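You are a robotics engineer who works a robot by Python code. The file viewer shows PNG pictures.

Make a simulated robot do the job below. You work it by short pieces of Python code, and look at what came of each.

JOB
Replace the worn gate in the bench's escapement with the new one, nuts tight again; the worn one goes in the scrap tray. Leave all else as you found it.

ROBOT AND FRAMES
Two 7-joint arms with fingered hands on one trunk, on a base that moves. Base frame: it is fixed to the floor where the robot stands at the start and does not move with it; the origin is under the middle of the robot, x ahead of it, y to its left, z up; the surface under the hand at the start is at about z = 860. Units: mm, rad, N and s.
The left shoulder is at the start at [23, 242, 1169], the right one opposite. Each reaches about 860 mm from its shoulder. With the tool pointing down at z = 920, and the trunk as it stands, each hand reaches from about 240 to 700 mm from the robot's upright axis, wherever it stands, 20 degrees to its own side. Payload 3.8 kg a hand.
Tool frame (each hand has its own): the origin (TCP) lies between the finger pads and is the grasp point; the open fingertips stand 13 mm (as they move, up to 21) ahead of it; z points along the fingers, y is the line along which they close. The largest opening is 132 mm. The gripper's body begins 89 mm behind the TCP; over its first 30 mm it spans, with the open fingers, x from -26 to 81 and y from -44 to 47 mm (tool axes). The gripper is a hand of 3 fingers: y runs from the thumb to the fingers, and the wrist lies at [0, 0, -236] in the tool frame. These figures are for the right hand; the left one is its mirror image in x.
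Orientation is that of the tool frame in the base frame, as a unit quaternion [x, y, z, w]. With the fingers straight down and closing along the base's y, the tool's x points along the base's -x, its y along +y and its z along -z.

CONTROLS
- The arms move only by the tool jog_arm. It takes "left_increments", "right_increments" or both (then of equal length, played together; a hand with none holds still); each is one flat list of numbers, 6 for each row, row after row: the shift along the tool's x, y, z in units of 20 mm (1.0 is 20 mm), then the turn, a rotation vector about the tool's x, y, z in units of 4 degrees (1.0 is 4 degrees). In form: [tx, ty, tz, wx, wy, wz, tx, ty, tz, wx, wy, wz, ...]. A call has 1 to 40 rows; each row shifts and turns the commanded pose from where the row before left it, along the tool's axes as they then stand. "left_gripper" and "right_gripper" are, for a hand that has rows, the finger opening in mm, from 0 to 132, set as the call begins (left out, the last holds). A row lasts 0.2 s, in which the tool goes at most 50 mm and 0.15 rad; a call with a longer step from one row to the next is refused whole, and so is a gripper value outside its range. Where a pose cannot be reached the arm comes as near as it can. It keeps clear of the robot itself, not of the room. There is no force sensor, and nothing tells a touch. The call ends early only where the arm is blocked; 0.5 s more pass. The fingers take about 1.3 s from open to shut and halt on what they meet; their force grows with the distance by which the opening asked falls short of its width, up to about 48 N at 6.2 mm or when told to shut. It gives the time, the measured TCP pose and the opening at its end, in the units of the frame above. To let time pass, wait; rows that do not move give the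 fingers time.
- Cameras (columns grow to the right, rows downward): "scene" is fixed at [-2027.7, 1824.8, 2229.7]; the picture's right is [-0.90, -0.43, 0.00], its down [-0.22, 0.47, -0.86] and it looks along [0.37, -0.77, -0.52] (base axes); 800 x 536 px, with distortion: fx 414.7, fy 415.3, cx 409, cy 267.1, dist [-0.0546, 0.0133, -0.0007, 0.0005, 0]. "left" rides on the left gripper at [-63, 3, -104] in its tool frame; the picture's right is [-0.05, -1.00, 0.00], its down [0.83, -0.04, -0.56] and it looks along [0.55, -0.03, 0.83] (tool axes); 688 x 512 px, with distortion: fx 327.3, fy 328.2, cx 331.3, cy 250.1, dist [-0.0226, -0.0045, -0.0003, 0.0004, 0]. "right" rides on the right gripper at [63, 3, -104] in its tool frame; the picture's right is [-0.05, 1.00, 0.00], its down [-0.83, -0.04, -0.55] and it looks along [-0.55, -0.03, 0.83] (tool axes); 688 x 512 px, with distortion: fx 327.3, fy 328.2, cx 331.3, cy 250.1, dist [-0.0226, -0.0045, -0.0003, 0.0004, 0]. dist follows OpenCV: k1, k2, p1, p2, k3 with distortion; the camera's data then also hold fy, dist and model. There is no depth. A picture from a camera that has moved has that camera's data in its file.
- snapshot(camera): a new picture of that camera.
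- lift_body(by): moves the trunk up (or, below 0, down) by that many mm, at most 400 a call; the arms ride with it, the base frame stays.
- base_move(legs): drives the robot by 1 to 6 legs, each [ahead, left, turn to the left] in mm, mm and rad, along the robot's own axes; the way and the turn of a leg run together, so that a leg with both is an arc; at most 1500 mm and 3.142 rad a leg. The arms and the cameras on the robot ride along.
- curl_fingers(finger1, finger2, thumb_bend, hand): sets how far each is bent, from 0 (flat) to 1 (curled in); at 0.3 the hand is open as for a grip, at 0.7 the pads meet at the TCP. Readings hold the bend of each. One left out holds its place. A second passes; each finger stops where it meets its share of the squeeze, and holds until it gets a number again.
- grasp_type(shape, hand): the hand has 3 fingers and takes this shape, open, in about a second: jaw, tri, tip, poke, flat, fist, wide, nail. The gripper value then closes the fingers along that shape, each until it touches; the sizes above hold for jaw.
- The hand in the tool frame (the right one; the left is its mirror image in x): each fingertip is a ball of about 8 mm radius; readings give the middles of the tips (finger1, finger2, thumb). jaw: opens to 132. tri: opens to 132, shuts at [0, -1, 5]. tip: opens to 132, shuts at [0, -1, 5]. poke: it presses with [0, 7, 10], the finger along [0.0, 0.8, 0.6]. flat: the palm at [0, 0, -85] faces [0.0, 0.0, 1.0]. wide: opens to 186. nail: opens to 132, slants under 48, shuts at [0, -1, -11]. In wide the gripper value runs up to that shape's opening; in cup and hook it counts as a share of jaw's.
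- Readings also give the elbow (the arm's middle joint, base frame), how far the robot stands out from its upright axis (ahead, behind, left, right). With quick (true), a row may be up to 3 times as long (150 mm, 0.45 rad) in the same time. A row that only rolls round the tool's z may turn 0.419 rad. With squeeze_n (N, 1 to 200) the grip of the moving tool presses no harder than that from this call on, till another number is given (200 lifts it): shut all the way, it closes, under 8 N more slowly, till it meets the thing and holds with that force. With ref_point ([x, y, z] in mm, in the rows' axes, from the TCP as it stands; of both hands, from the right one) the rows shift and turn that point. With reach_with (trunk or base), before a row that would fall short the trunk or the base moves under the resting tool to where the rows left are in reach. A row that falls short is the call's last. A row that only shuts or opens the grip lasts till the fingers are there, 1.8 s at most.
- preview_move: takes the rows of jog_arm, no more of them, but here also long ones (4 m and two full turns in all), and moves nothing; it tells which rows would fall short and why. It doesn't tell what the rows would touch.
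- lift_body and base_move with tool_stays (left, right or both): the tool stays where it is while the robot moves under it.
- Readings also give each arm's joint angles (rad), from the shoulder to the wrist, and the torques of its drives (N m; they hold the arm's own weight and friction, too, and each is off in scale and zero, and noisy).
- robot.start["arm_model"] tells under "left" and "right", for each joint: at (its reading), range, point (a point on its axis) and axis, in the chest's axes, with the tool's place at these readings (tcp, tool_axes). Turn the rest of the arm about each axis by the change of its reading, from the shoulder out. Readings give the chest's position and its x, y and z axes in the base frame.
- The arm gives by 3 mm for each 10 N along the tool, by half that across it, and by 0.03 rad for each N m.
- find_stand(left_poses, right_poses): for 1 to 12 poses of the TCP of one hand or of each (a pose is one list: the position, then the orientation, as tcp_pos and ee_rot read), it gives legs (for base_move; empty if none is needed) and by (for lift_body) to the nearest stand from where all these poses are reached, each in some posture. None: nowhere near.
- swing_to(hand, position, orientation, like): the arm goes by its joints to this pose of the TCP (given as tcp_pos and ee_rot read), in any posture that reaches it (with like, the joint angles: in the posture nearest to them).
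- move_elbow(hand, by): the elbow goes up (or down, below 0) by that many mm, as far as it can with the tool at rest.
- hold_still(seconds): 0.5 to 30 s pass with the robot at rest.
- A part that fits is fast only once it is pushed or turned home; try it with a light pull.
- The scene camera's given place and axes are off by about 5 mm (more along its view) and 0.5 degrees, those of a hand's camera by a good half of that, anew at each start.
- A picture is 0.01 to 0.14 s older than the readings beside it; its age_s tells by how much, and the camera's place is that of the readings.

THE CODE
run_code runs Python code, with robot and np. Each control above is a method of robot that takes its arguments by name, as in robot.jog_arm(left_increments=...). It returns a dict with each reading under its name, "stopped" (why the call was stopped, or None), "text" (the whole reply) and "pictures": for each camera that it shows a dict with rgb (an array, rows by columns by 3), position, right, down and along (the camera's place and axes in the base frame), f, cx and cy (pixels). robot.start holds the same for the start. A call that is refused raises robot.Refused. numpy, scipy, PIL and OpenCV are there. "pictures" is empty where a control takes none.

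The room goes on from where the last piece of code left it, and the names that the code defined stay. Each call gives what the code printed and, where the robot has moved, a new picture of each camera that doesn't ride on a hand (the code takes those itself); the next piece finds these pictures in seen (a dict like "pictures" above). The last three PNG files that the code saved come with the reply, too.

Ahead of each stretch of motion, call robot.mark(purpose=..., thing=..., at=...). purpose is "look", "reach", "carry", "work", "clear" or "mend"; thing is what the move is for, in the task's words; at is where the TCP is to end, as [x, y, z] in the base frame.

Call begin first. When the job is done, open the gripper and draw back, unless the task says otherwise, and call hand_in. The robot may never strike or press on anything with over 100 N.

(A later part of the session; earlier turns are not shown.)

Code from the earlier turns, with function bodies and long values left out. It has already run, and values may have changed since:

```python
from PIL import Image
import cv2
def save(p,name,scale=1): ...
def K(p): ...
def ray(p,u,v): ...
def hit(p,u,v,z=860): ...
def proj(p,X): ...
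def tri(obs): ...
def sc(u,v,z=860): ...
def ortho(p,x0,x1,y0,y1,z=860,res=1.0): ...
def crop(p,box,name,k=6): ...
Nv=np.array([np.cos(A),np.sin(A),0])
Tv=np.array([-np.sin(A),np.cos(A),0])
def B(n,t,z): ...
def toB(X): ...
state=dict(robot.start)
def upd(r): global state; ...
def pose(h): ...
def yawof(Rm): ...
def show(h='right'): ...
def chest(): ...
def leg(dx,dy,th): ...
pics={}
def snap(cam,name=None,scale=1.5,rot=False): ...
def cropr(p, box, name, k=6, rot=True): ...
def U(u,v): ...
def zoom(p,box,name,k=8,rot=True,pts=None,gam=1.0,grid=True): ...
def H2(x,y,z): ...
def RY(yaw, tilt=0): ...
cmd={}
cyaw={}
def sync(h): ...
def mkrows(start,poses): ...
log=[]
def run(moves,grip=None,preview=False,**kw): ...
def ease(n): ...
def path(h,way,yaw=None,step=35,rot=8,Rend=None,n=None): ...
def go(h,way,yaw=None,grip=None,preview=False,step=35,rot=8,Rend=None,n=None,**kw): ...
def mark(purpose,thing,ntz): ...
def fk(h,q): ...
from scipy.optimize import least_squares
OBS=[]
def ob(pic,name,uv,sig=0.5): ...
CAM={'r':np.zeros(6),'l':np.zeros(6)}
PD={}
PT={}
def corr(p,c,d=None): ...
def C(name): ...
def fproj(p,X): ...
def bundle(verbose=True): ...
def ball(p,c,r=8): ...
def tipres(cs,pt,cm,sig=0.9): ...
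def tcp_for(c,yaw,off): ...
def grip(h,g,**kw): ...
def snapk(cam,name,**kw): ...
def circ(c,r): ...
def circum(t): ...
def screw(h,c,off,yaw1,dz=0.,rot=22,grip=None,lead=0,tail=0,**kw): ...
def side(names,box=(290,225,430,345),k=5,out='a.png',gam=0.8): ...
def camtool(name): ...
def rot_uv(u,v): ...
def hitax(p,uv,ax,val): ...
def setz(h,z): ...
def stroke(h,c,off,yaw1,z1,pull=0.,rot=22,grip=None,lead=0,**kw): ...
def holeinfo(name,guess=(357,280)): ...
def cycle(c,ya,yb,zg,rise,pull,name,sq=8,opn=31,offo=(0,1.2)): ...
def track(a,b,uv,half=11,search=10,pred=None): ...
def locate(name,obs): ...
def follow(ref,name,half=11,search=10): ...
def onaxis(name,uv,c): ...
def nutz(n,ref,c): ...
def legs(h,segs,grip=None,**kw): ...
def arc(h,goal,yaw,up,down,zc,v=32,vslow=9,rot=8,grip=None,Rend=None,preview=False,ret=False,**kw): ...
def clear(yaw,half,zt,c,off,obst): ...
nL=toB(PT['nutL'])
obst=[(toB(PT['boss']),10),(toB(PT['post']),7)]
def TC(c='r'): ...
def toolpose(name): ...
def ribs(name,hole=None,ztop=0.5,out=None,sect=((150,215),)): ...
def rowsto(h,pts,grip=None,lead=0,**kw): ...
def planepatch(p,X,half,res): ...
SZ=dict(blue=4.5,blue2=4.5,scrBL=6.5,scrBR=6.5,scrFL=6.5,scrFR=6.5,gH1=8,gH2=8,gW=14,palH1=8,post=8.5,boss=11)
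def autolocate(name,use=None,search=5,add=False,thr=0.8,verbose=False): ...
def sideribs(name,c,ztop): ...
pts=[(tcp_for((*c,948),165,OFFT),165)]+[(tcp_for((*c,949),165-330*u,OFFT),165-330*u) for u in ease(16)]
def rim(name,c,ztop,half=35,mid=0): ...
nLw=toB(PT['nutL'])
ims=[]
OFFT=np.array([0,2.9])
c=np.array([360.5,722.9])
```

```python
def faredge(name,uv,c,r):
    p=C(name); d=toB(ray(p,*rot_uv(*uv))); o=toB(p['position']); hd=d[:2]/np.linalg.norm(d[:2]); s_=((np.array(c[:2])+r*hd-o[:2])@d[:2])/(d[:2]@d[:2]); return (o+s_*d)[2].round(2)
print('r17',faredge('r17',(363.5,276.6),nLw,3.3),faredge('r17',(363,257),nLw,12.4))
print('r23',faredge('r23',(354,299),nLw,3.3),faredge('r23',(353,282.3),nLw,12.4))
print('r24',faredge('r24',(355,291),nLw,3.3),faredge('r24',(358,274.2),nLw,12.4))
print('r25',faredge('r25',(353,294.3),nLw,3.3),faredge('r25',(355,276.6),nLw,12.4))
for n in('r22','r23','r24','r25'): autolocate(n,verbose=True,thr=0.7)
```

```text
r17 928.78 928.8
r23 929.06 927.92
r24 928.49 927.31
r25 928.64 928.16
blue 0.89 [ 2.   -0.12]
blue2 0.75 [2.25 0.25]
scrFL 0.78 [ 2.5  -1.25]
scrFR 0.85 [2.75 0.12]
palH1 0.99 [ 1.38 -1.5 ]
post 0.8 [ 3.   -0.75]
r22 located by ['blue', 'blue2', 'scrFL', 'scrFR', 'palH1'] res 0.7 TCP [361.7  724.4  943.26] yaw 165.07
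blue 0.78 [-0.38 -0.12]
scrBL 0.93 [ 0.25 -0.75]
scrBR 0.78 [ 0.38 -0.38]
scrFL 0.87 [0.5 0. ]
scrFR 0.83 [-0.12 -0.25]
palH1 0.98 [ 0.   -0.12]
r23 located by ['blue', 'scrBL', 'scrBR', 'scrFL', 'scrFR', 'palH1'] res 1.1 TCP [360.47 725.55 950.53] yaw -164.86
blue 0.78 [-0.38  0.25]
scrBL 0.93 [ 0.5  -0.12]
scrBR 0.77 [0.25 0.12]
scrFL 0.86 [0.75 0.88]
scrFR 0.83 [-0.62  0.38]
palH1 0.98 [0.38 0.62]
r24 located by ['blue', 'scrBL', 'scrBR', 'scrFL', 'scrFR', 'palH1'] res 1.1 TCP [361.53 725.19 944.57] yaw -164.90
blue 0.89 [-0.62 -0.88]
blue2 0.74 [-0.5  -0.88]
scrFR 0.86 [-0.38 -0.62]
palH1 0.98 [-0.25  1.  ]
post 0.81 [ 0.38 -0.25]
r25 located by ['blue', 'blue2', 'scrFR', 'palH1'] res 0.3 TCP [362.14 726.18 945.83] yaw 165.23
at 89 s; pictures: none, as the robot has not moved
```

```python
def windback(c,y1,z,off,grip=None):
    y0=cyaw['right']; n=int(abs(y1-y0)/23)+2
    pts=[(tcp_for((*c,z-1),y0,off),y0)]*2+[(tcp_for((*c,z),y0+(y1-y0)*u,off),y0+(y1-y0)*u) for u in ease(n)]
    rowsto('right',pts,quick=True,grip=grip)
windback(np.array([360.4,723.1]),-165,950,np.array([0,2.6]))
snapk('right','r26'); autolocate('r26',thr=.7)
def diffs(a,b,pts,half=8):
    for n,uv in pts.items():
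        q,m=track(a,b,rot_uv(*uv),half,6); print(n,-(q-np.array(rot_uv(*uv))),round(m,2),end=' | ')
    print()
diffs('r23','r26',dict(boss=(305,380),post=(247,340),scrFL=(398,345),scrBL=(380,465),stud=(130,370)),14)
side(['r23','r26'],box=(320,265,410,355),k=8,gam=0.6)
```

```text
r ntz [360.9  726.78 951.3 ] yaw -165.2 err [1.17 1.17 1.3 ] [ 0.    0.   -0.22] w 2.8 j7 2.836 tq [9.91, 5.3, 3.82, -2.27, -0.02, -0.09, -0.06] t 93.1
r26 located by ['blue', 'scrBL', 'scrBR', 'scrFL', 'scrFR', 'palH1'] res 1.4 TCP [361.16 725.84 951.95] yaw -165.13
boss [-0.25 -0.5 ] 0.98 | post [-0. -0.] 0.99 | scrFL [-1.  -0.5] 0.98 | scrBL [-0.5 -1.5] 0.98 | stud [1.   0.25] 0.99 |
at 93 s; pictures: scene, r26.png, t.png, a.png
```

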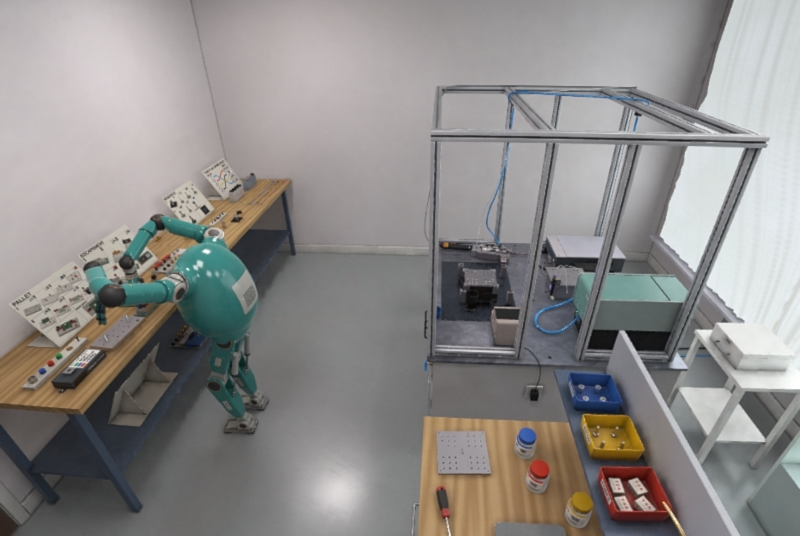

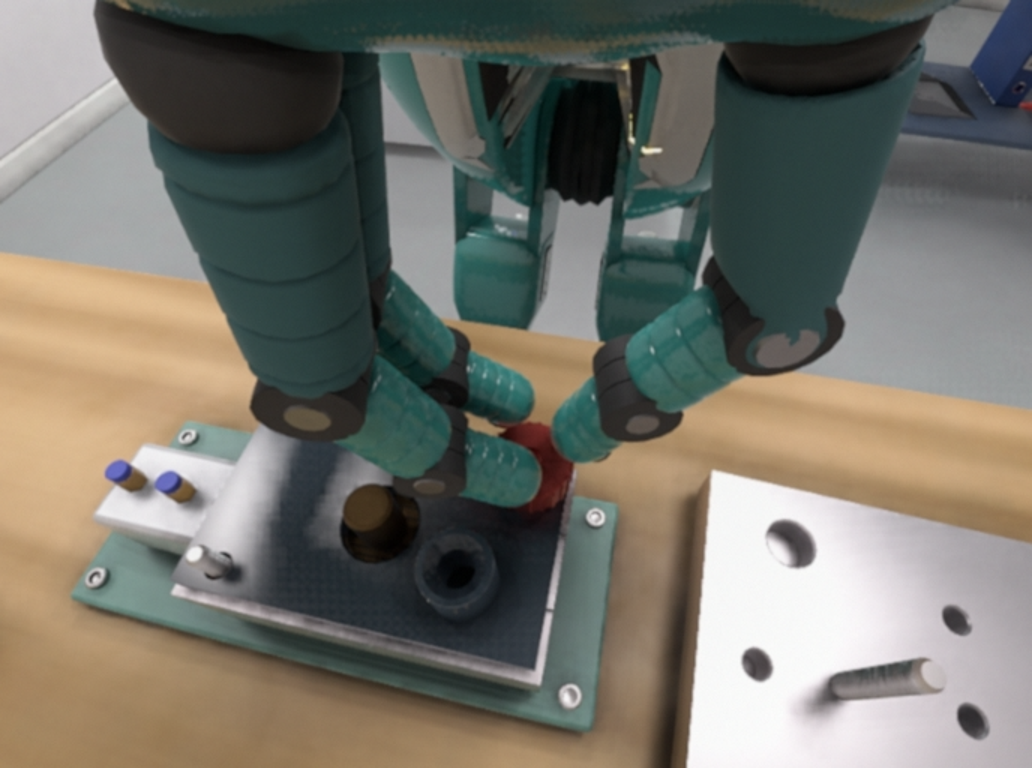

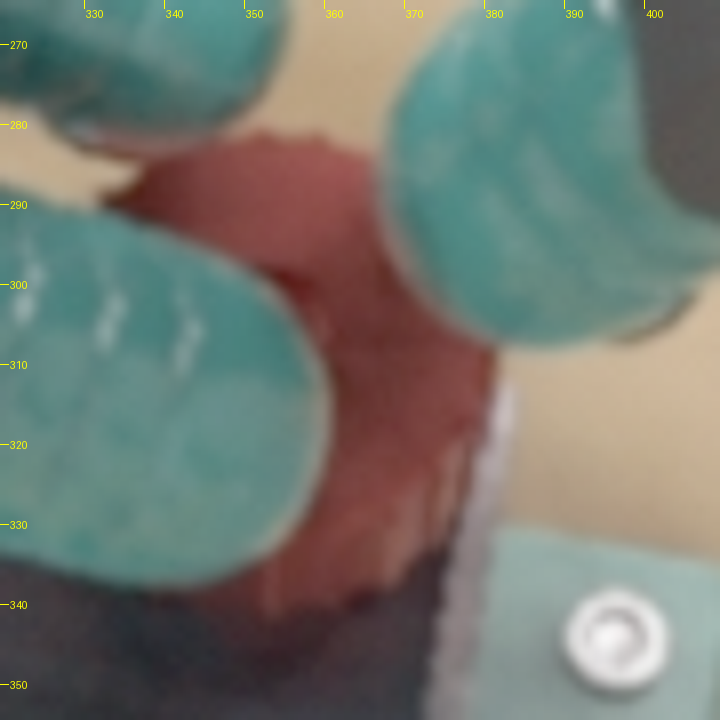

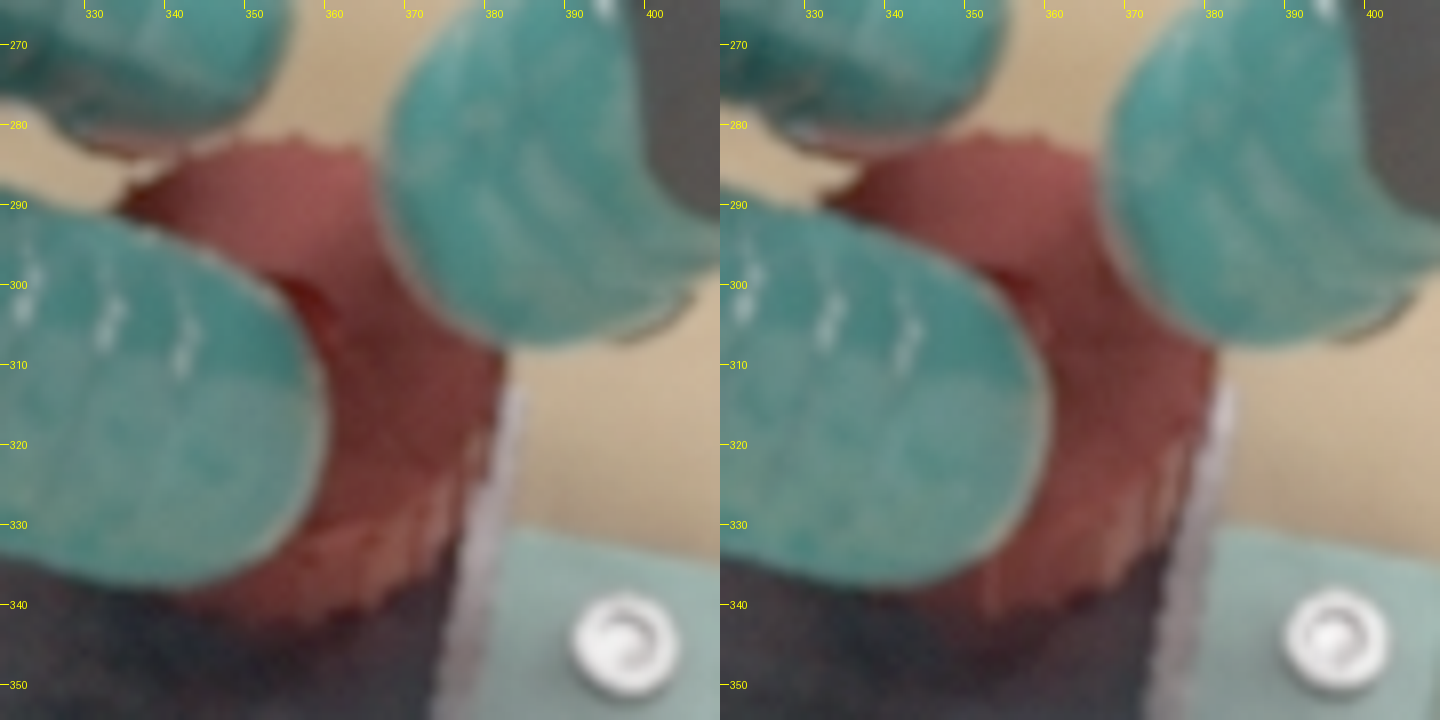

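```python
def twirl(c,y1,z0,z1,off):
    y0=cyaw['right']; n=int(abs(y1-y0)/22)+2
    pts=[(tcp_for((*c,z),y0,off),y0) for z in(z0+3.5,z0,z0)]+[(tcp_for((*c,z0+u*(z1-z0)),y0+(y1-y0)*u,off),y0+(y1-y0)*u) for u in ease(n)]
    rowsto('right',pts,quick=True)
c=np.array([360.4,722.9]); OFFT=np.array([0,2.9])
twirl(c,158,941.9,942.8,OFFT); snapk('right','r27'); autolocate('r27',thr=.7)
windback(c,-165,951,OFFT); snapk('right','r28'); autolocate('r28',thr=.7)
twirl(c,158,942.8,943.7,OFFT); snapk('right','r29'); autolocate('r29',thr=.7)
diffs('r23','r28',dict(boss=(305,380),post=(247,340),scrFL=(398,345)),14)
diffs('r27','r29',dict(boss=(352,395),post=(265,390),scrFL=(388,322)),14)
side(['r26','r28'],box=(320,265,410,355),k=7,gam=0.6,out='a.png'); side(['r27','r29'],box=(320,265,410,355),k=7,gam=0.6,out='b.png')
```

```text
r ntz [361.14 725.72 947.2 ] yaw 158.6 err [-0.34  0.14  4.4 ] [-0.06  0.15  0.56] w 2.8 j7 -2.766 tq [9.47, 4.46, 3.67, -1.24, -0.33, 0.09, -0.07] t 97.2
r27 located by ['blue', 'scrFR', 'palH1'] res 0.4 TCP [362.29 725.85 945.75] yaw 158.47
r ntz [359.38 725.86 953.  ] yaw -164.7 err [-0.27  0.16  2.  ] [0.12 0.11 0.25] w 2.8 j7 2.817 tq [9.8, 6.48, 3.69, -1.93, -0.11, 0.01, -0.01] t 101.3
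r28 located by ['blue', 'scrBL', 'scrBR', 'scrFL', 'scrFR', 'palH1'] res 1.1 TCP [360.74 726.49 953.22] yaw -164.67
r ntz [362.08 725.37 945.3 ] yaw 158.0 err [ 0.59 -0.22  1.6 ] [-0.17  0.19 -0.01] w 3.8 j7 -2.758 tq [9.94, 5.39, 4.11, -0.34, 0.0, 0.03, 0.06] t 105.5
r29 located by ['blue', 'scrFR', 'palH1'] res 0.6 TCP [361.89 726.76 945.38] yaw 158.04
boss [-1.25  0.25] 0.97 | post [-0.25  0.5 ] 0.97 | scrFL [-2.25  1.  ] 0.98 | 
boss [-0.25  1.5 ] 0.99 | post [-0.5   2.25] 0.97 | scrFL [-0.75  0.25] 0.99 |
at 106 s; pictures: scene, a.png, t.png, b.png
```

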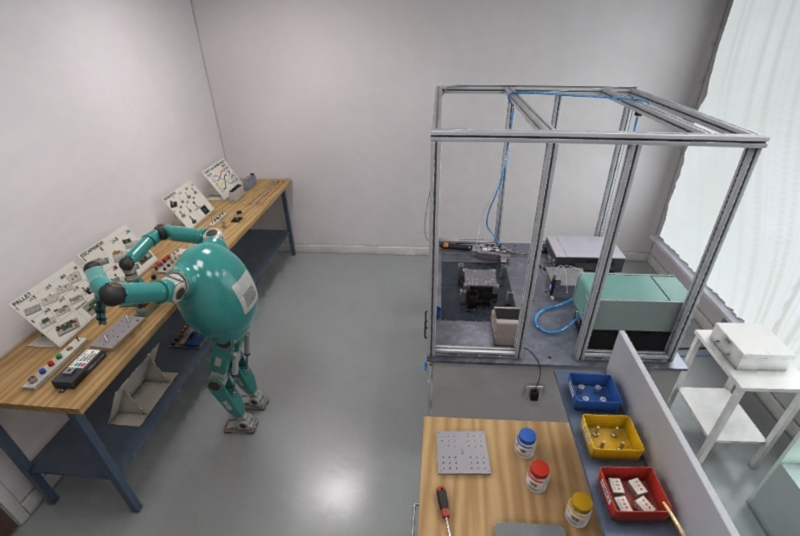

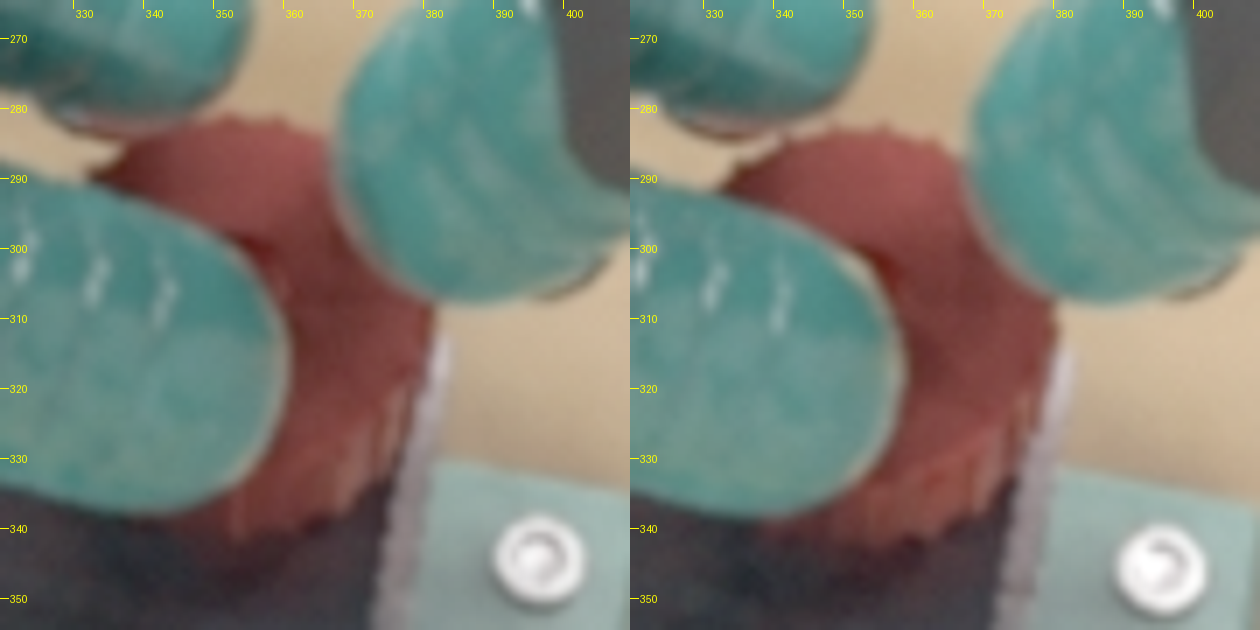

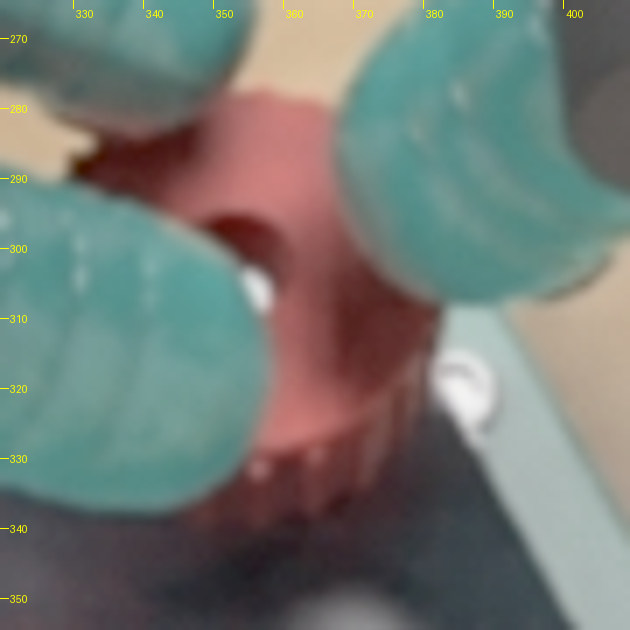

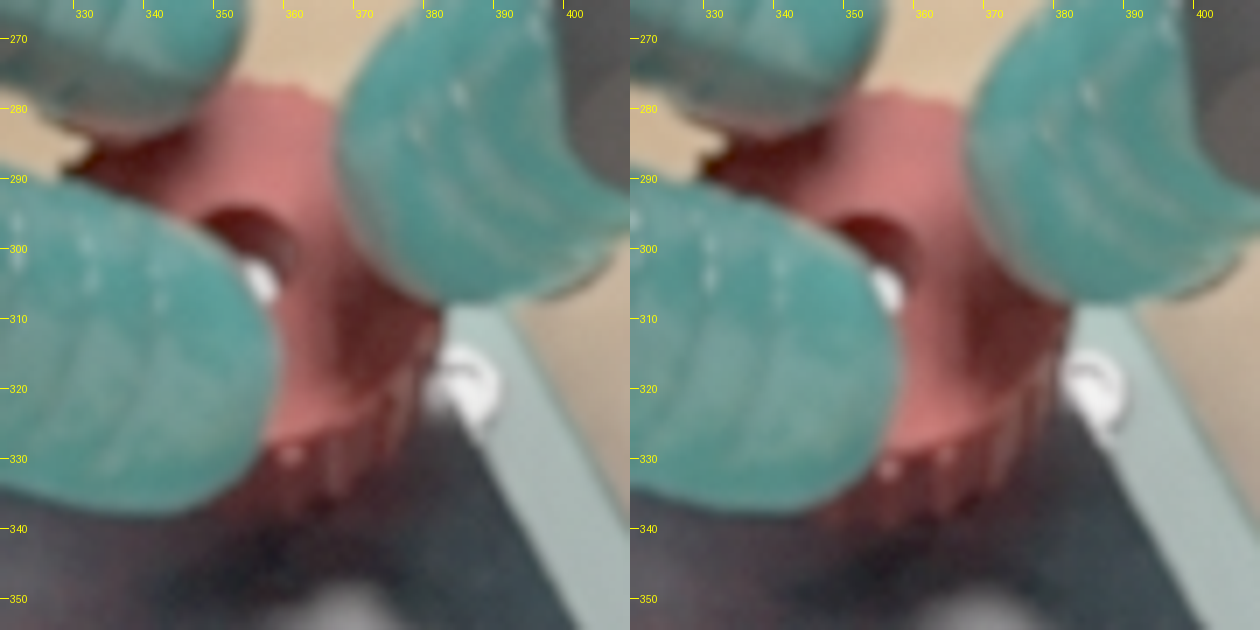

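```python
def relpose(a,b,pts,half=12):
    """locate b relative to a from tracked patches with rough heights; pts {name:(u,v rotated,z)}"""
    pa=C(a); X=[];Q=[]
    for n,(u,v,z) in pts.items():
        uv=rot_uv(u,v); x=hit(pa,*uv,z); pred=fproj(C(b),x)[0]; q,m=track(a,b,uv,half,5,pred)
        if m>.85: X.append(x);Q.append(q)
    X=np.array(X);Q=np.array(Q)
    f=lambda d: np.r_[((fproj(corr(pics[b],CAM[b[0]],d),X)-Q)/.15).ravel(),d/[1.5,1.5,1.5,.3,.3,.3]]
    sol=least_squares(f,np.zeros(6),loss='soft_l1'); PD[b]=sol.x; return len(X),np.abs(sol.fun[:-6]).max().round(1)*.15
P165=dict(boss=(305,380,930),post=(247,340,925),scrFL=(398,345,869.5),scrBL=(380,465,869.5),stud=(130,370,922),scrFR=(125,290,869.5),scrBR=(63,384,869.5),blue=(115,323,906),pal=(506,444,880),pal2=(530,363,880),palc=(477,316,880))
for n in('r24','r26','r28'): print(n,relpose('r23',n,P165),toB(toolpose(n)[0]))
def farrim(name,u0,u1,v0,v1):
    im=pics[name]['rgb'][::-1,::-1].astype(float); out=[]
    for u in range(u0,u1):
        g=im[v0:v1,u,1]; th=(g[:2].mean()+g[-2:].mean())/2; i=np.argmax(g<th); v=v0+i-1+(g[i-1]-th)/(g[i-1]-g[i])
        p=C(name); d=toB(ray(p,*rot_uv(u,v))); o=toB(p['position']); w=o[:2]-nLw[:2]; a=d[:2]@d[:2]; b=w@d[:2]; s_=(-b+np.sqrt(b*b-a*(w@w-12.5**2)))/a; out.append(o[2]+s_*d[2])
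    return np.round(np.mean(out),2)
for n,v in(('r23',282),('r26',281),('r28',283)): print(n,farrim(n,353,361,v-5,v+6))
print('r24',farrim('r24',357,364,269,280))
P158=dict(boss=(352,395,930),post=(265,390,925),scrFR=(60,435,869.5),pal=(520,330,880),pal2=(498,265,880),blue=(83,470,906),scrBL=(440,420,869.5),cov=(137,380,912))
print(relpose('r27','r29',P158),toB(toolpose('r27')[0]),toB(toolpose('r29')[0]))
for n,v in(('r25',277),('r27',277),('r29',278)): print(n,farrim(n,355,363,v-5,v+6))
for l in log[-12:]: print(toB(l['cmd'][0])[2].round(1),toB(l['meas'][0])[2],l['tq'])
```

```text
r24 (11, np.float64(0.21)) [361.48 725.1  944.58]
r26 (11, np.float64(0.255)) [360.97 726.04 951.69]
r28 (11, np.float64(0.21)) [360.75 726.42 953.24]
r23 928.15
r26 928.89
r28 928.97
r24 928.16
(8, np.float64(2.145)) [362.29 725.85 945.75] [361.98 726.34 945.54]
r25 928.71
r27 928.72
r29 928.43
928.8 928.4 [10.33, 4.07, 4.05, -0.07, 0.37, -0.13, -0.02]
929.1 930.2 [10.28, 3.19, 4.67, 0.06, 0.46, 0.3, -0.09]
947.0 946.4 [10.28, 4.43, 4.08, -0.95, -0.01, -0.02, 0.01]
939.0 942.1 [8.66, 6.04, 2.24, -1.41, -0.45, -0.57, -0.01]
939.6 943.9 [8.71, 4.3, 3.51, -0.38, -0.04, 0.16, -0.07]
949.0 950.1 [9.84, 5.21, 3.82, -2.04, 0.01, -0.07, -0.04]
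940.3 943.6 [8.64, 4.48, 2.74, -1.26, -0.2, 0.38, 0.02]
941.2 945.4 [9.2, 4.37, 3.84, -0.83, -0.25, 0.4, -0.05]
950.0 951.3 [9.91, 5.3, 3.82, -2.27, -0.02, -0.09, -0.06]
942.8 947.2 [9.47, 4.46, 3.67, -1.24, -0.33, 0.09, -0.07]
951.0 953.0 [9.8, 6.48, 3.69, -1.93, -0.11, 0.01, -0.01]
943.7 945.3 [9.94, 5.39, 4.11, -0.34, 0.0, 0.03, 0.06]
at 106 s; pictures: none, as the robot has not moved
```

```python
windback(c,-165,950,OFFT); snapk('right','r30'); print(relpose('r23','r30',P165),toB(toolpose('r30')[0]),farrim('r30',353,361,277,288))
twirl(c,158,938.5,939.2,OFFT); snapk('right','r31'); print(relpose('r27','r31',P158),toB(toolpose('r31')[0]),farrim('r31',355,363,270,281),state['right_fingertips'])
side(['r29','r31'],box=(320,265,410,355),k=7,gam=0.6,out='b.png')
```

```text
r ntz [360.89 725.61 953.4 ] yaw -164.9 err [ 1.24 -0.09  3.4 ] [0.   0.   0.14] w 3.1 j7 2.805 tq [10.2, 6.5, 3.47, -2.05, -0.12, -0.01, -0.05] t 109.6
(11, np.float64(0.405)) [361.64 726.16 952.49] 929.1
r ntz [361.24 725.69 946.7 ] yaw 157.9 err [-0.25  0.1   7.5 ] [-0.21  0.08 -0.13] w 3.6 j7 -2.758 tq [6.86, 3.14, 1.52, -2.34, -1.06, 0.77, -0.13] t 113.9
(8, np.float64(0.48)) [361.19 726.43 946.8 ] 929.93 [[11.4, 10.8, 6.1], [-11.5, 11.7, 6.7], [-0.5, -10.4, 4.1]]
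at 114 s; pictures: scene, r31.png, t.png, b.png
```

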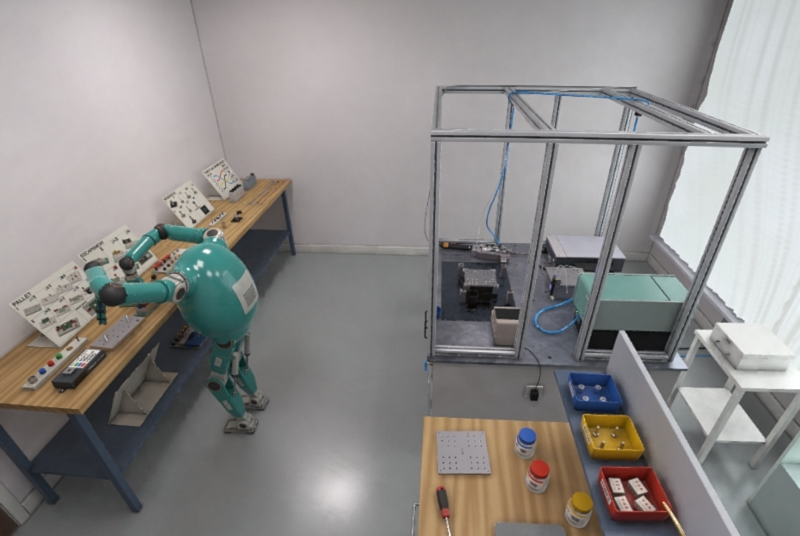

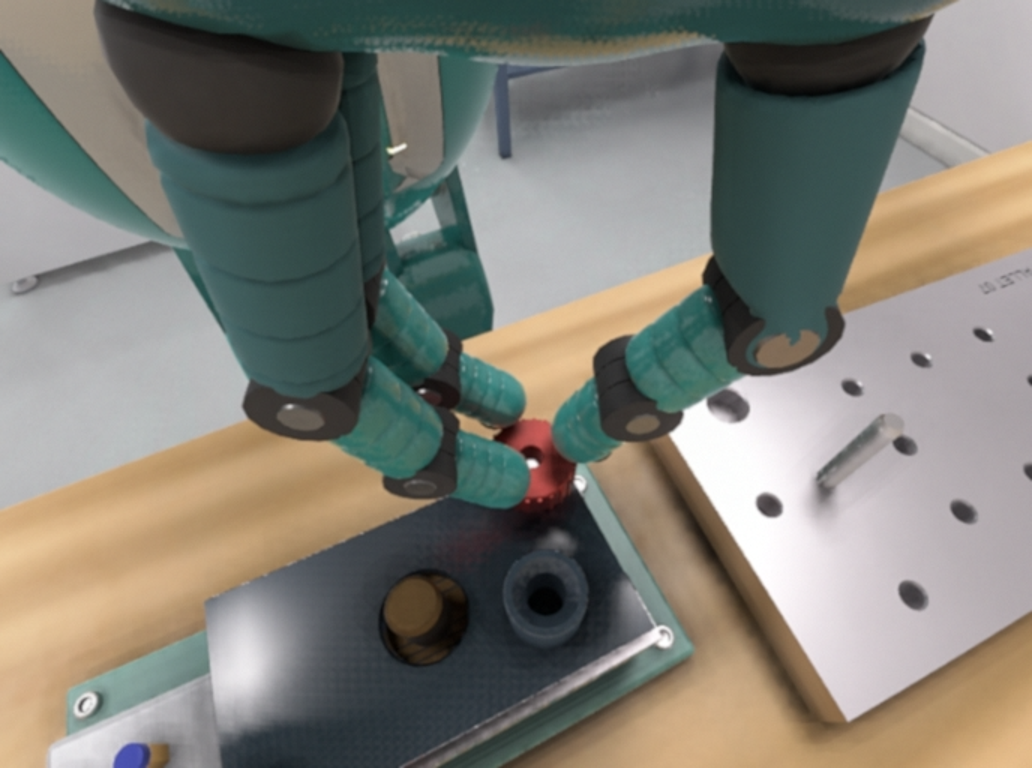

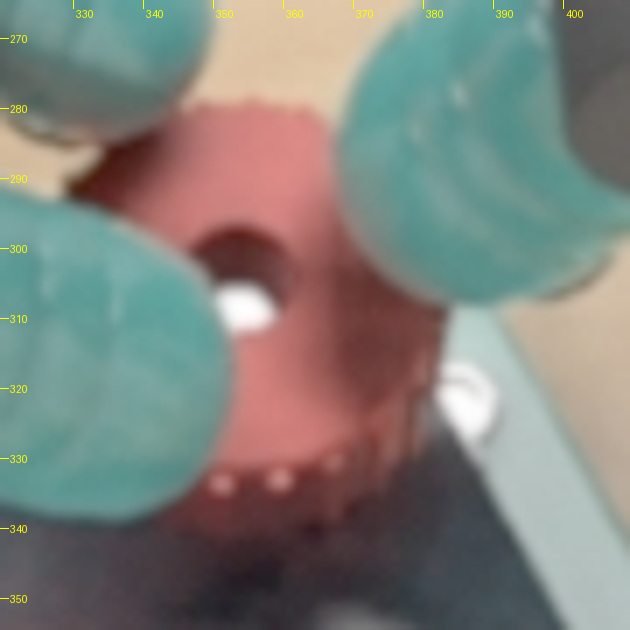

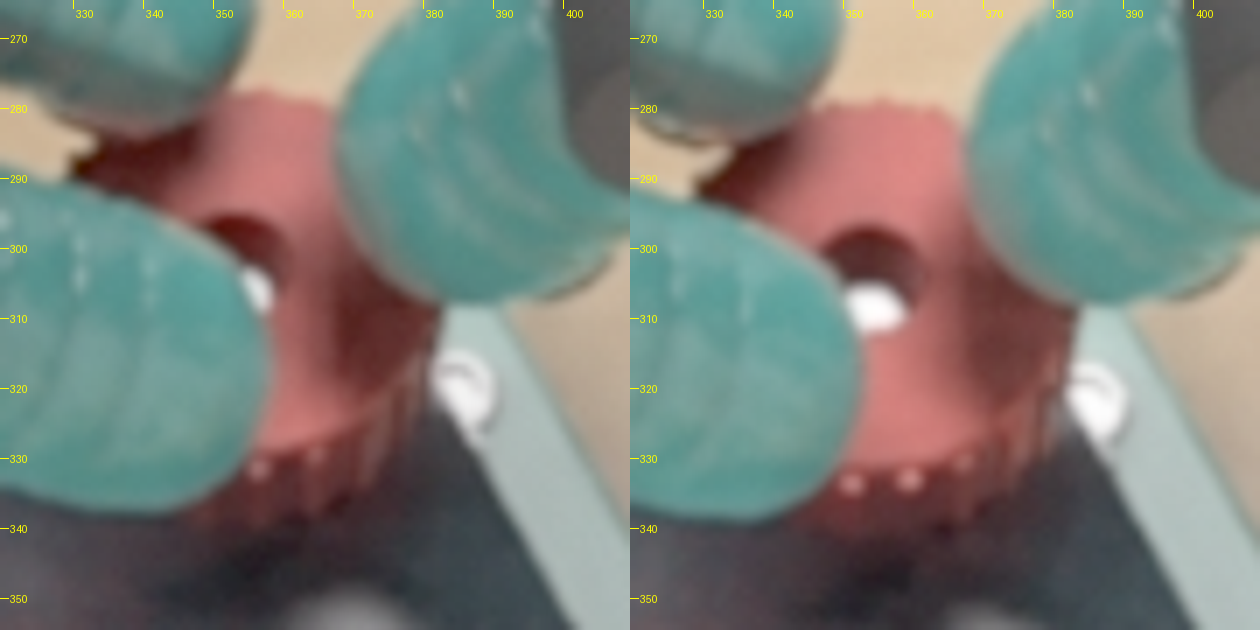

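```python
import re,json
def pv(h,row):
    t=robot.preview_move(**{h+'_increments':[float(x) for x in row]})['text']; return np.array(json.loads(t[t.index('[['):t.rindex(']]')+2]))
def pvtips(h,N=10):
    acc=[]; Rm=cmd[h][1]
    for i in range(N):
        d=np.ones(3)*((i+.5)/N-.5); acc.append(pv(h,np.r_[Rm.inv().apply(d)/20,0,0,0])-d)
    return np.mean(acc,0)
T_=pvtips('right'); tips=np.array(state['right_fingertips'])
print(toB(T_)); print('from cmd',toB(cmd['right'][0]+cmd['right'][1].apply(tips))); p_,R_=pose('right'); print('from meas',toB(p_+R_.apply(tips)))
print(state['chest position'],state['trunk travel left (down, up)'],state['time_s'],state['right_joint angles'])
print(hitax(TC(),rot_uv(353.5,304.3),0,0))
```

```text
[[369.44 710.93 934.8 ]
 [346.85 719.05 934.8 ]
 [366.46 735.8  936.8 ]]
from cmd [[368.01 711.3  933.1 ]
 [346.44 719.05 932.5 ]
 [364.92 735.42 935.1 ]]
from meas [[367.72 711.37 940.64]
 [346.17 719.16 940.05]
 [364.68 735.5  942.56]]
[-273.4, 629.0, 1172.1] [-468.0, 13.0] 113.9 [1.826, 0.524, -1.428, 1.73, 1.672, -1.426, -2.758]
[ 0.    3.27 19.94]
at 114 s; pictures: scene
```

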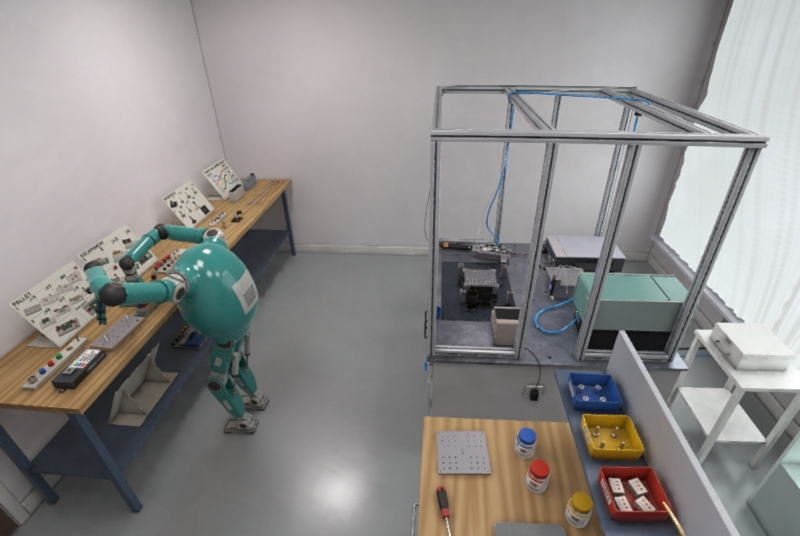

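```python
def resync(h,N=8,verbose=True):
    T_=pvtips(h,N); tips=np.array(state[h+'_fingertips']); p,Rm=cmd[h]; d=(T_-(p+Rm.apply(tips))).mean(0)
    if verbose: print('resync',h,toB(d))
    cmd[h]=(p+d,Rm)
resync('right')
c=np.array([361.1,722.8])
windback(c,-165,953,OFFT); resync('right'); snapk('right','r32'); print(relpose('r23','r32',P165),toB(toolpose('r32')[0]),farrim('r32',353,361,276,288))
twirl(c,158,941.3,942.2,OFFT); snapk('right','r33'); print(relpose('r27','r33',P158),toB(toolpose('r33')[0]),farrim('r33',355,363,271,284),state['right_fingertips']); resync('right')
side(['r31','r33'],box=(320,265,410,355),k=7,gam=0.6,out='b.png')
```

```text
resync right [1.08 0.06 1.85]
r ntz [359.43 724.88 953.1 ] yaw -164.9 err [-0.92 -0.73  0.1 ] [-0.11  0.01  0.14] w 1.8 j7 2.78 tq [10.13, 6.72, 3.53, -2.8, 0.02, -0.1, -0.06] t 118.0
resync right [-0.11  0.3  -0.51]
(11, np.float64(0.51)) [360.22 725.97 953.45] 929.77
r ntz [360.51 726.6  946.9 ] yaw 158.0 err [-1.67  1.12  4.7 ] [-0.49  0.32 -0.01] w 3.0 j7 -2.763 tq [8.05, 3.97, 2.16, -1.64, -0.73, 0.64, -0.11] t 122.3
(8, np.float64(2.52)) [361.26 725.33 948.58] 930.94 [[12.5, 11.8, 6.0], [-11.1, 11.1, 6.5], [-0.5, -10.4, 4.1]]
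resync right [-0.19  0.08  0.87]
at 122 s; pictures: scene, r33.png, t.png, b.png
```

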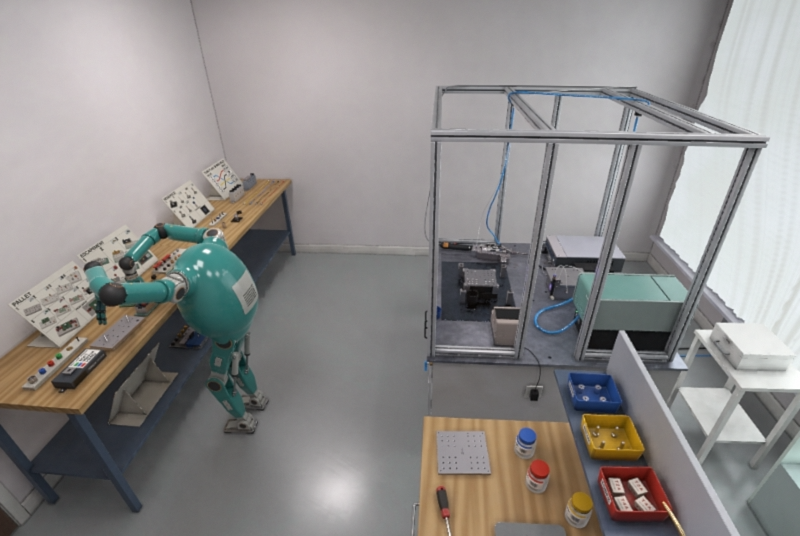

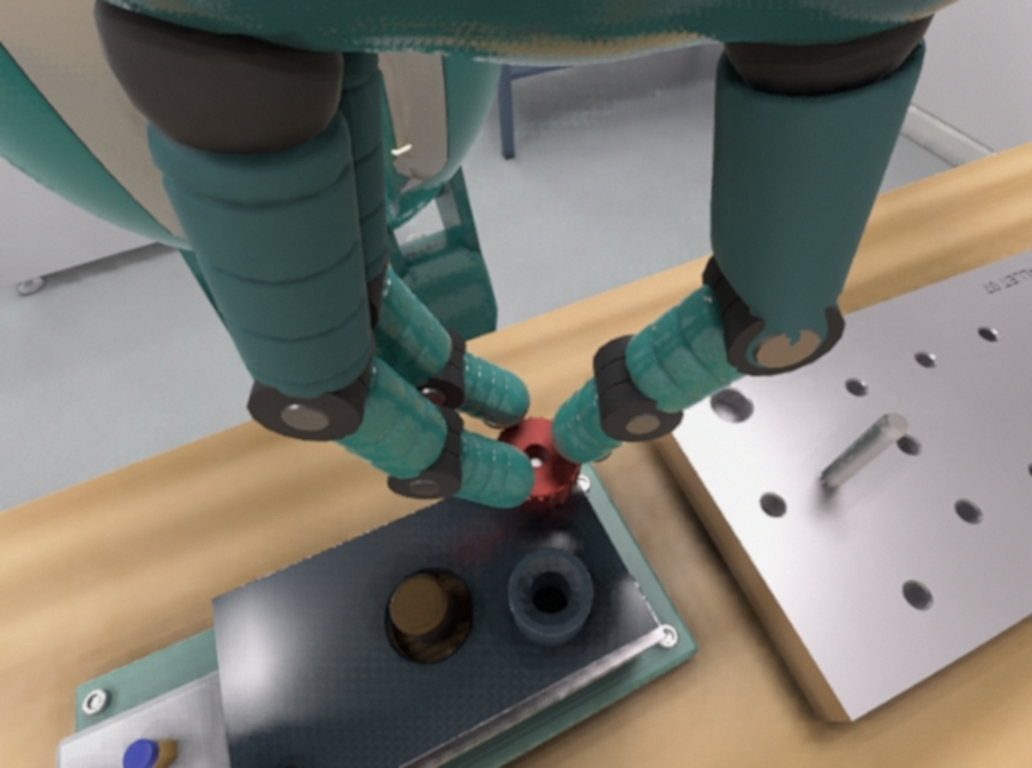

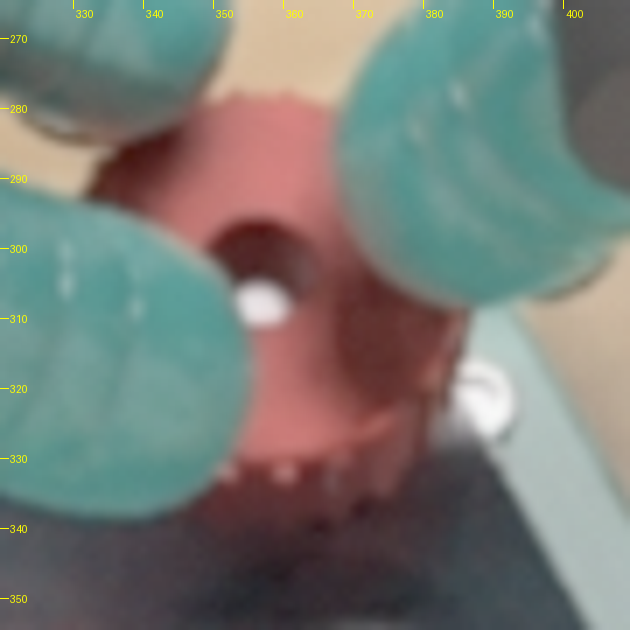

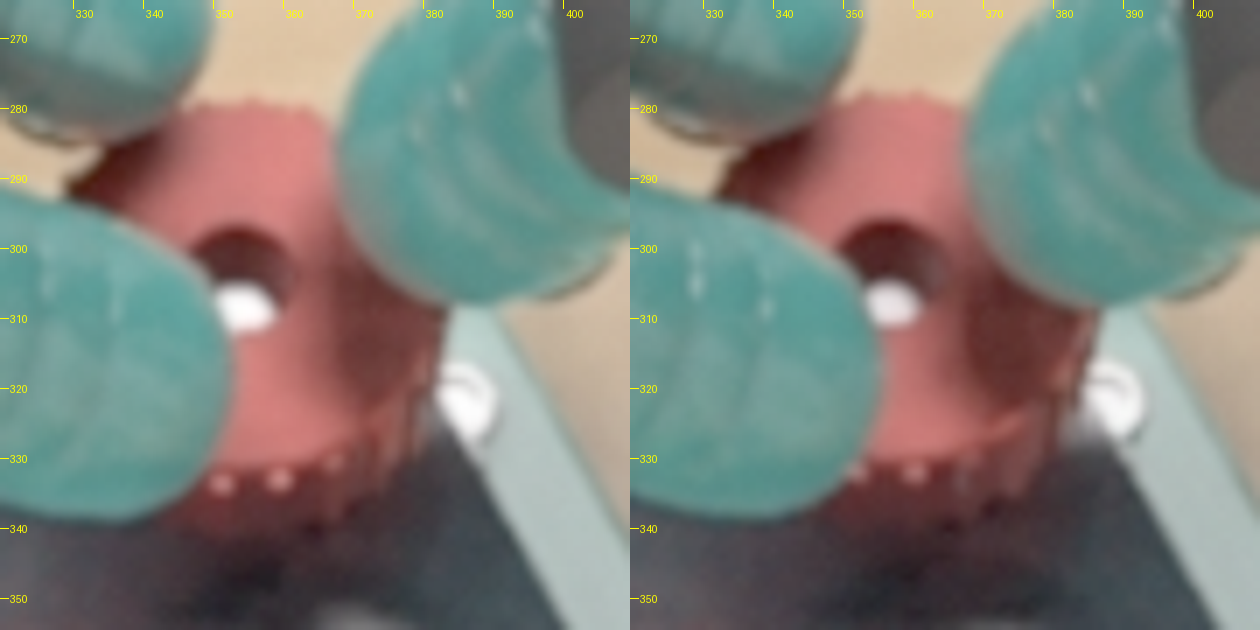

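```python
windback(c,-165,954,OFFT); resync('right'); snapk('right','r34'); print(relpose('r23','r34',P165),toB(toolpose('r34')[0]),farrim('r34',353,361,276,288))
twirl(c,162,942.4,943.3,OFFT); snapk('right','r35'); autolocate('r35',thr=.7); resync('right')
side(['r33','r35'],box=(320,265,410,355),k=7,gam=0.6,out='b.png')
for y in list(range(85,125,5))+[150,165]: print(y,'open %.1f closed %.1f'%(clear(y,22.3,933.5,nL,(0,1.2),obst),clear(y,17.3,933.5,nL,(0,1.5),obst)))
```

```text
r ntz [360.38 723.98 953.4 ] yaw -165.0 err [ 0.03 -1.62 -0.6 ] [-0.1   0.23 -0.  ] w 1.9 j7 2.747 tq [10.04, 6.25, 3.19, -2.55, -0.1, -0.04, -0.07] t 126.5
resync right [ 0.26 -0.47 -0.38]
(11, np.float64(0.315)) [361.46 724.56 954.61] 930.6
r ntz [358.99 724.83 948.5 ] yaw 161.9 err [-3.01 -0.73  5.2 ] [-0.36  0.01 -0.11] w 2.3 j7 -2.824 tq [7.61, 3.31, 2.38, -1.72, -0.73, 0.68, -0.09] t 130.8
r35 located by ['blue', 'scrFR', 'palH1'] res 0.6 TCP [360.   725.48 948.99] yaw 161.97
resync right [-0.18 -0.46  0.73]
85 open -5.9 closed -2.7
90 open -4.3 closed -1.6
95 open -2.4 closed -0.2
100 open -0.3 closed 1.4
105 open 1.9 closed 3.1
110 open 4.1 closed 4.9
115 open 6.4 closed 6.8
120 open 8.6 closed 8.6
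150 open 13.2 closed 14.1
165 open 8.7 closed 8.9
at 131 s; pictures: scene, r35.png, t.png, b.png
```

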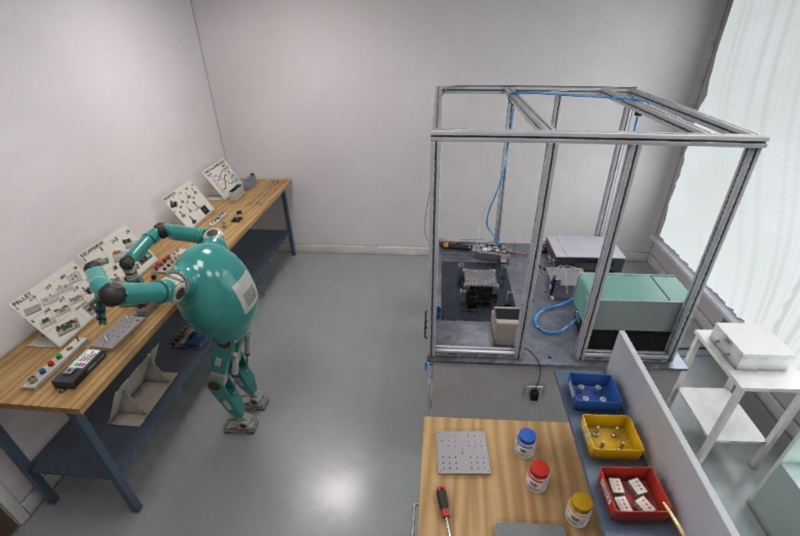

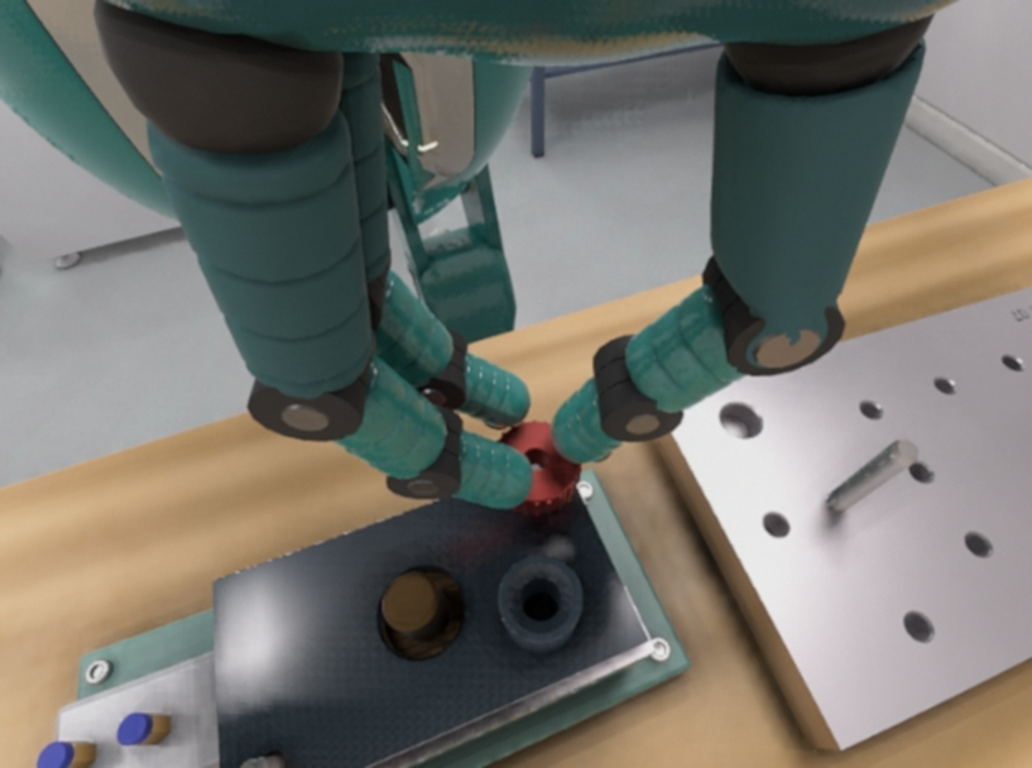

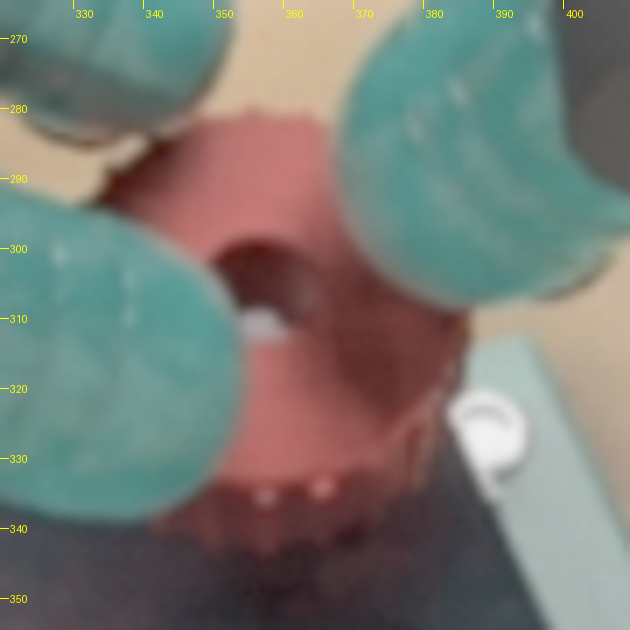

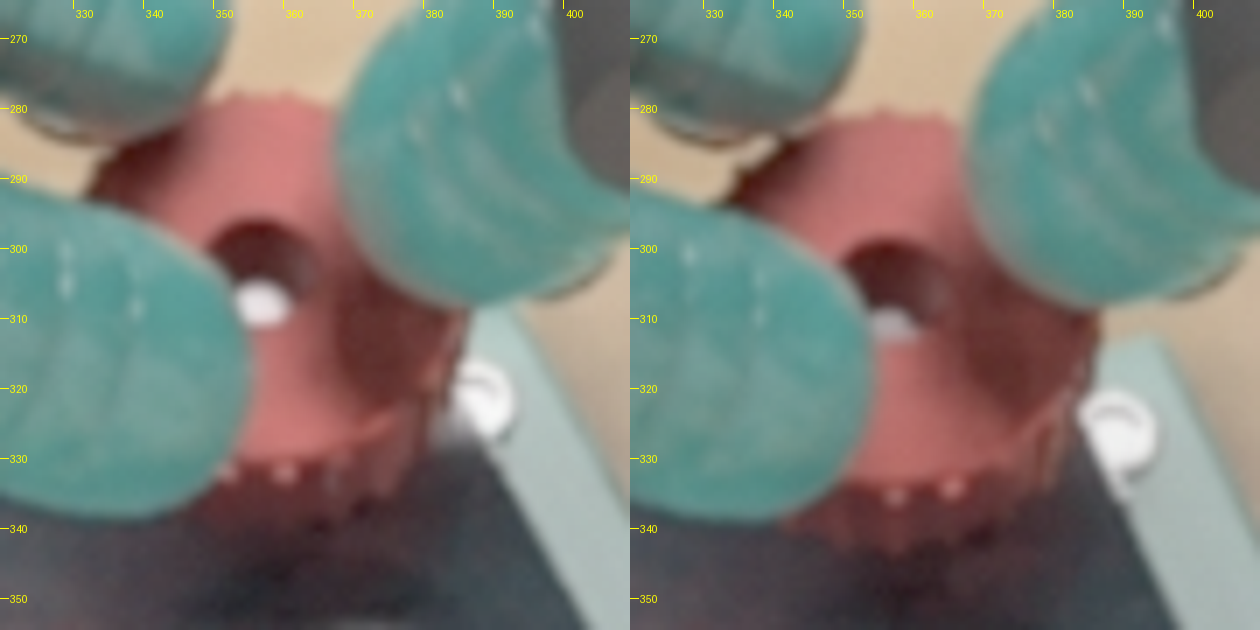

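```python
pts=[(tcp_for((*c,952),162,OFFT),162)]+[(tcp_for((*c,953),162-54*u,(0,1.2)),162-54*u) for u in ease(5)]+[(tcp_for((*c,z),108,(0,1.2)),108) for z in(947,940,935,933)]
rowsto('right',pts,grip=29,quick=True)
snapk('right','r36'); autolocate('r36',thr=.7); hi=holeinfo('r36'); print(hi,onaxis('r36',rot_uv(*hi[:2]),nLw))
grip('right',0,squeeze_n=8); resync('right')
stroke('right',c,(0,1.6),162,933.2,pull=4,rot=12)
snapk('right','r37'); autolocate('r37',thr=.7); hi=holeinfo('r37'); print(hi,onaxis('r37',rot_uv(*hi[:2]),nLw))
side(['r36','r37'],box=(300,235,410,335),k=6)
```

```text
r ntz [360.66 723.88 931.7 ] yaw 108.1 err [-1.58  0.71 -1.3 ] [-0.24  0.09  0.07] w 28.1 j7 -1.883 tq [10.08, 4.87, 4.03, -1.05, -0.07, 0.01, 0.02] t 133.1
r36 only ['post', 'boss']
r36 located by ['post', 'boss'] res 9.1 TCP [359.72 724.98 934.04] yaw 108.38
[361.61 286.36  -1.17  22.29] [360.38 722.57 933.9 ]
r ntz [360.53 723.82 931.7 ] yaw 108.1 err [-1.71  0.65 -1.3 ] [-0.08  0.08  0.07] w 16.3 j7 -1.883 tq [10.08, 5.41, 3.9, -1.26, -0.06, -0.05, -0.05] t 134.2
resync right [ 0.23  0.38 -0.27]
r ntz [360.44 724.71 935.3 ] yaw 161.9 err [-1.16  0.39 -1.9 ] [-0.03  0.25 -0.11] w 15.7 j7 -2.826 tq [12.23, 7.38, 5.78, -1.71, -0.64, 0.04, -0.07] t 136.0
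r37 located by ['blue', 'scrFR', 'palH1'] res 0.6 TCP [360.44 723.82 935.09] yaw 161.89
[359.52 287.11  -0.92  14.6 ] [361.1  722.73 931.74]
at 136 s; pictures: scene, r37.png, t.png, a.png
```

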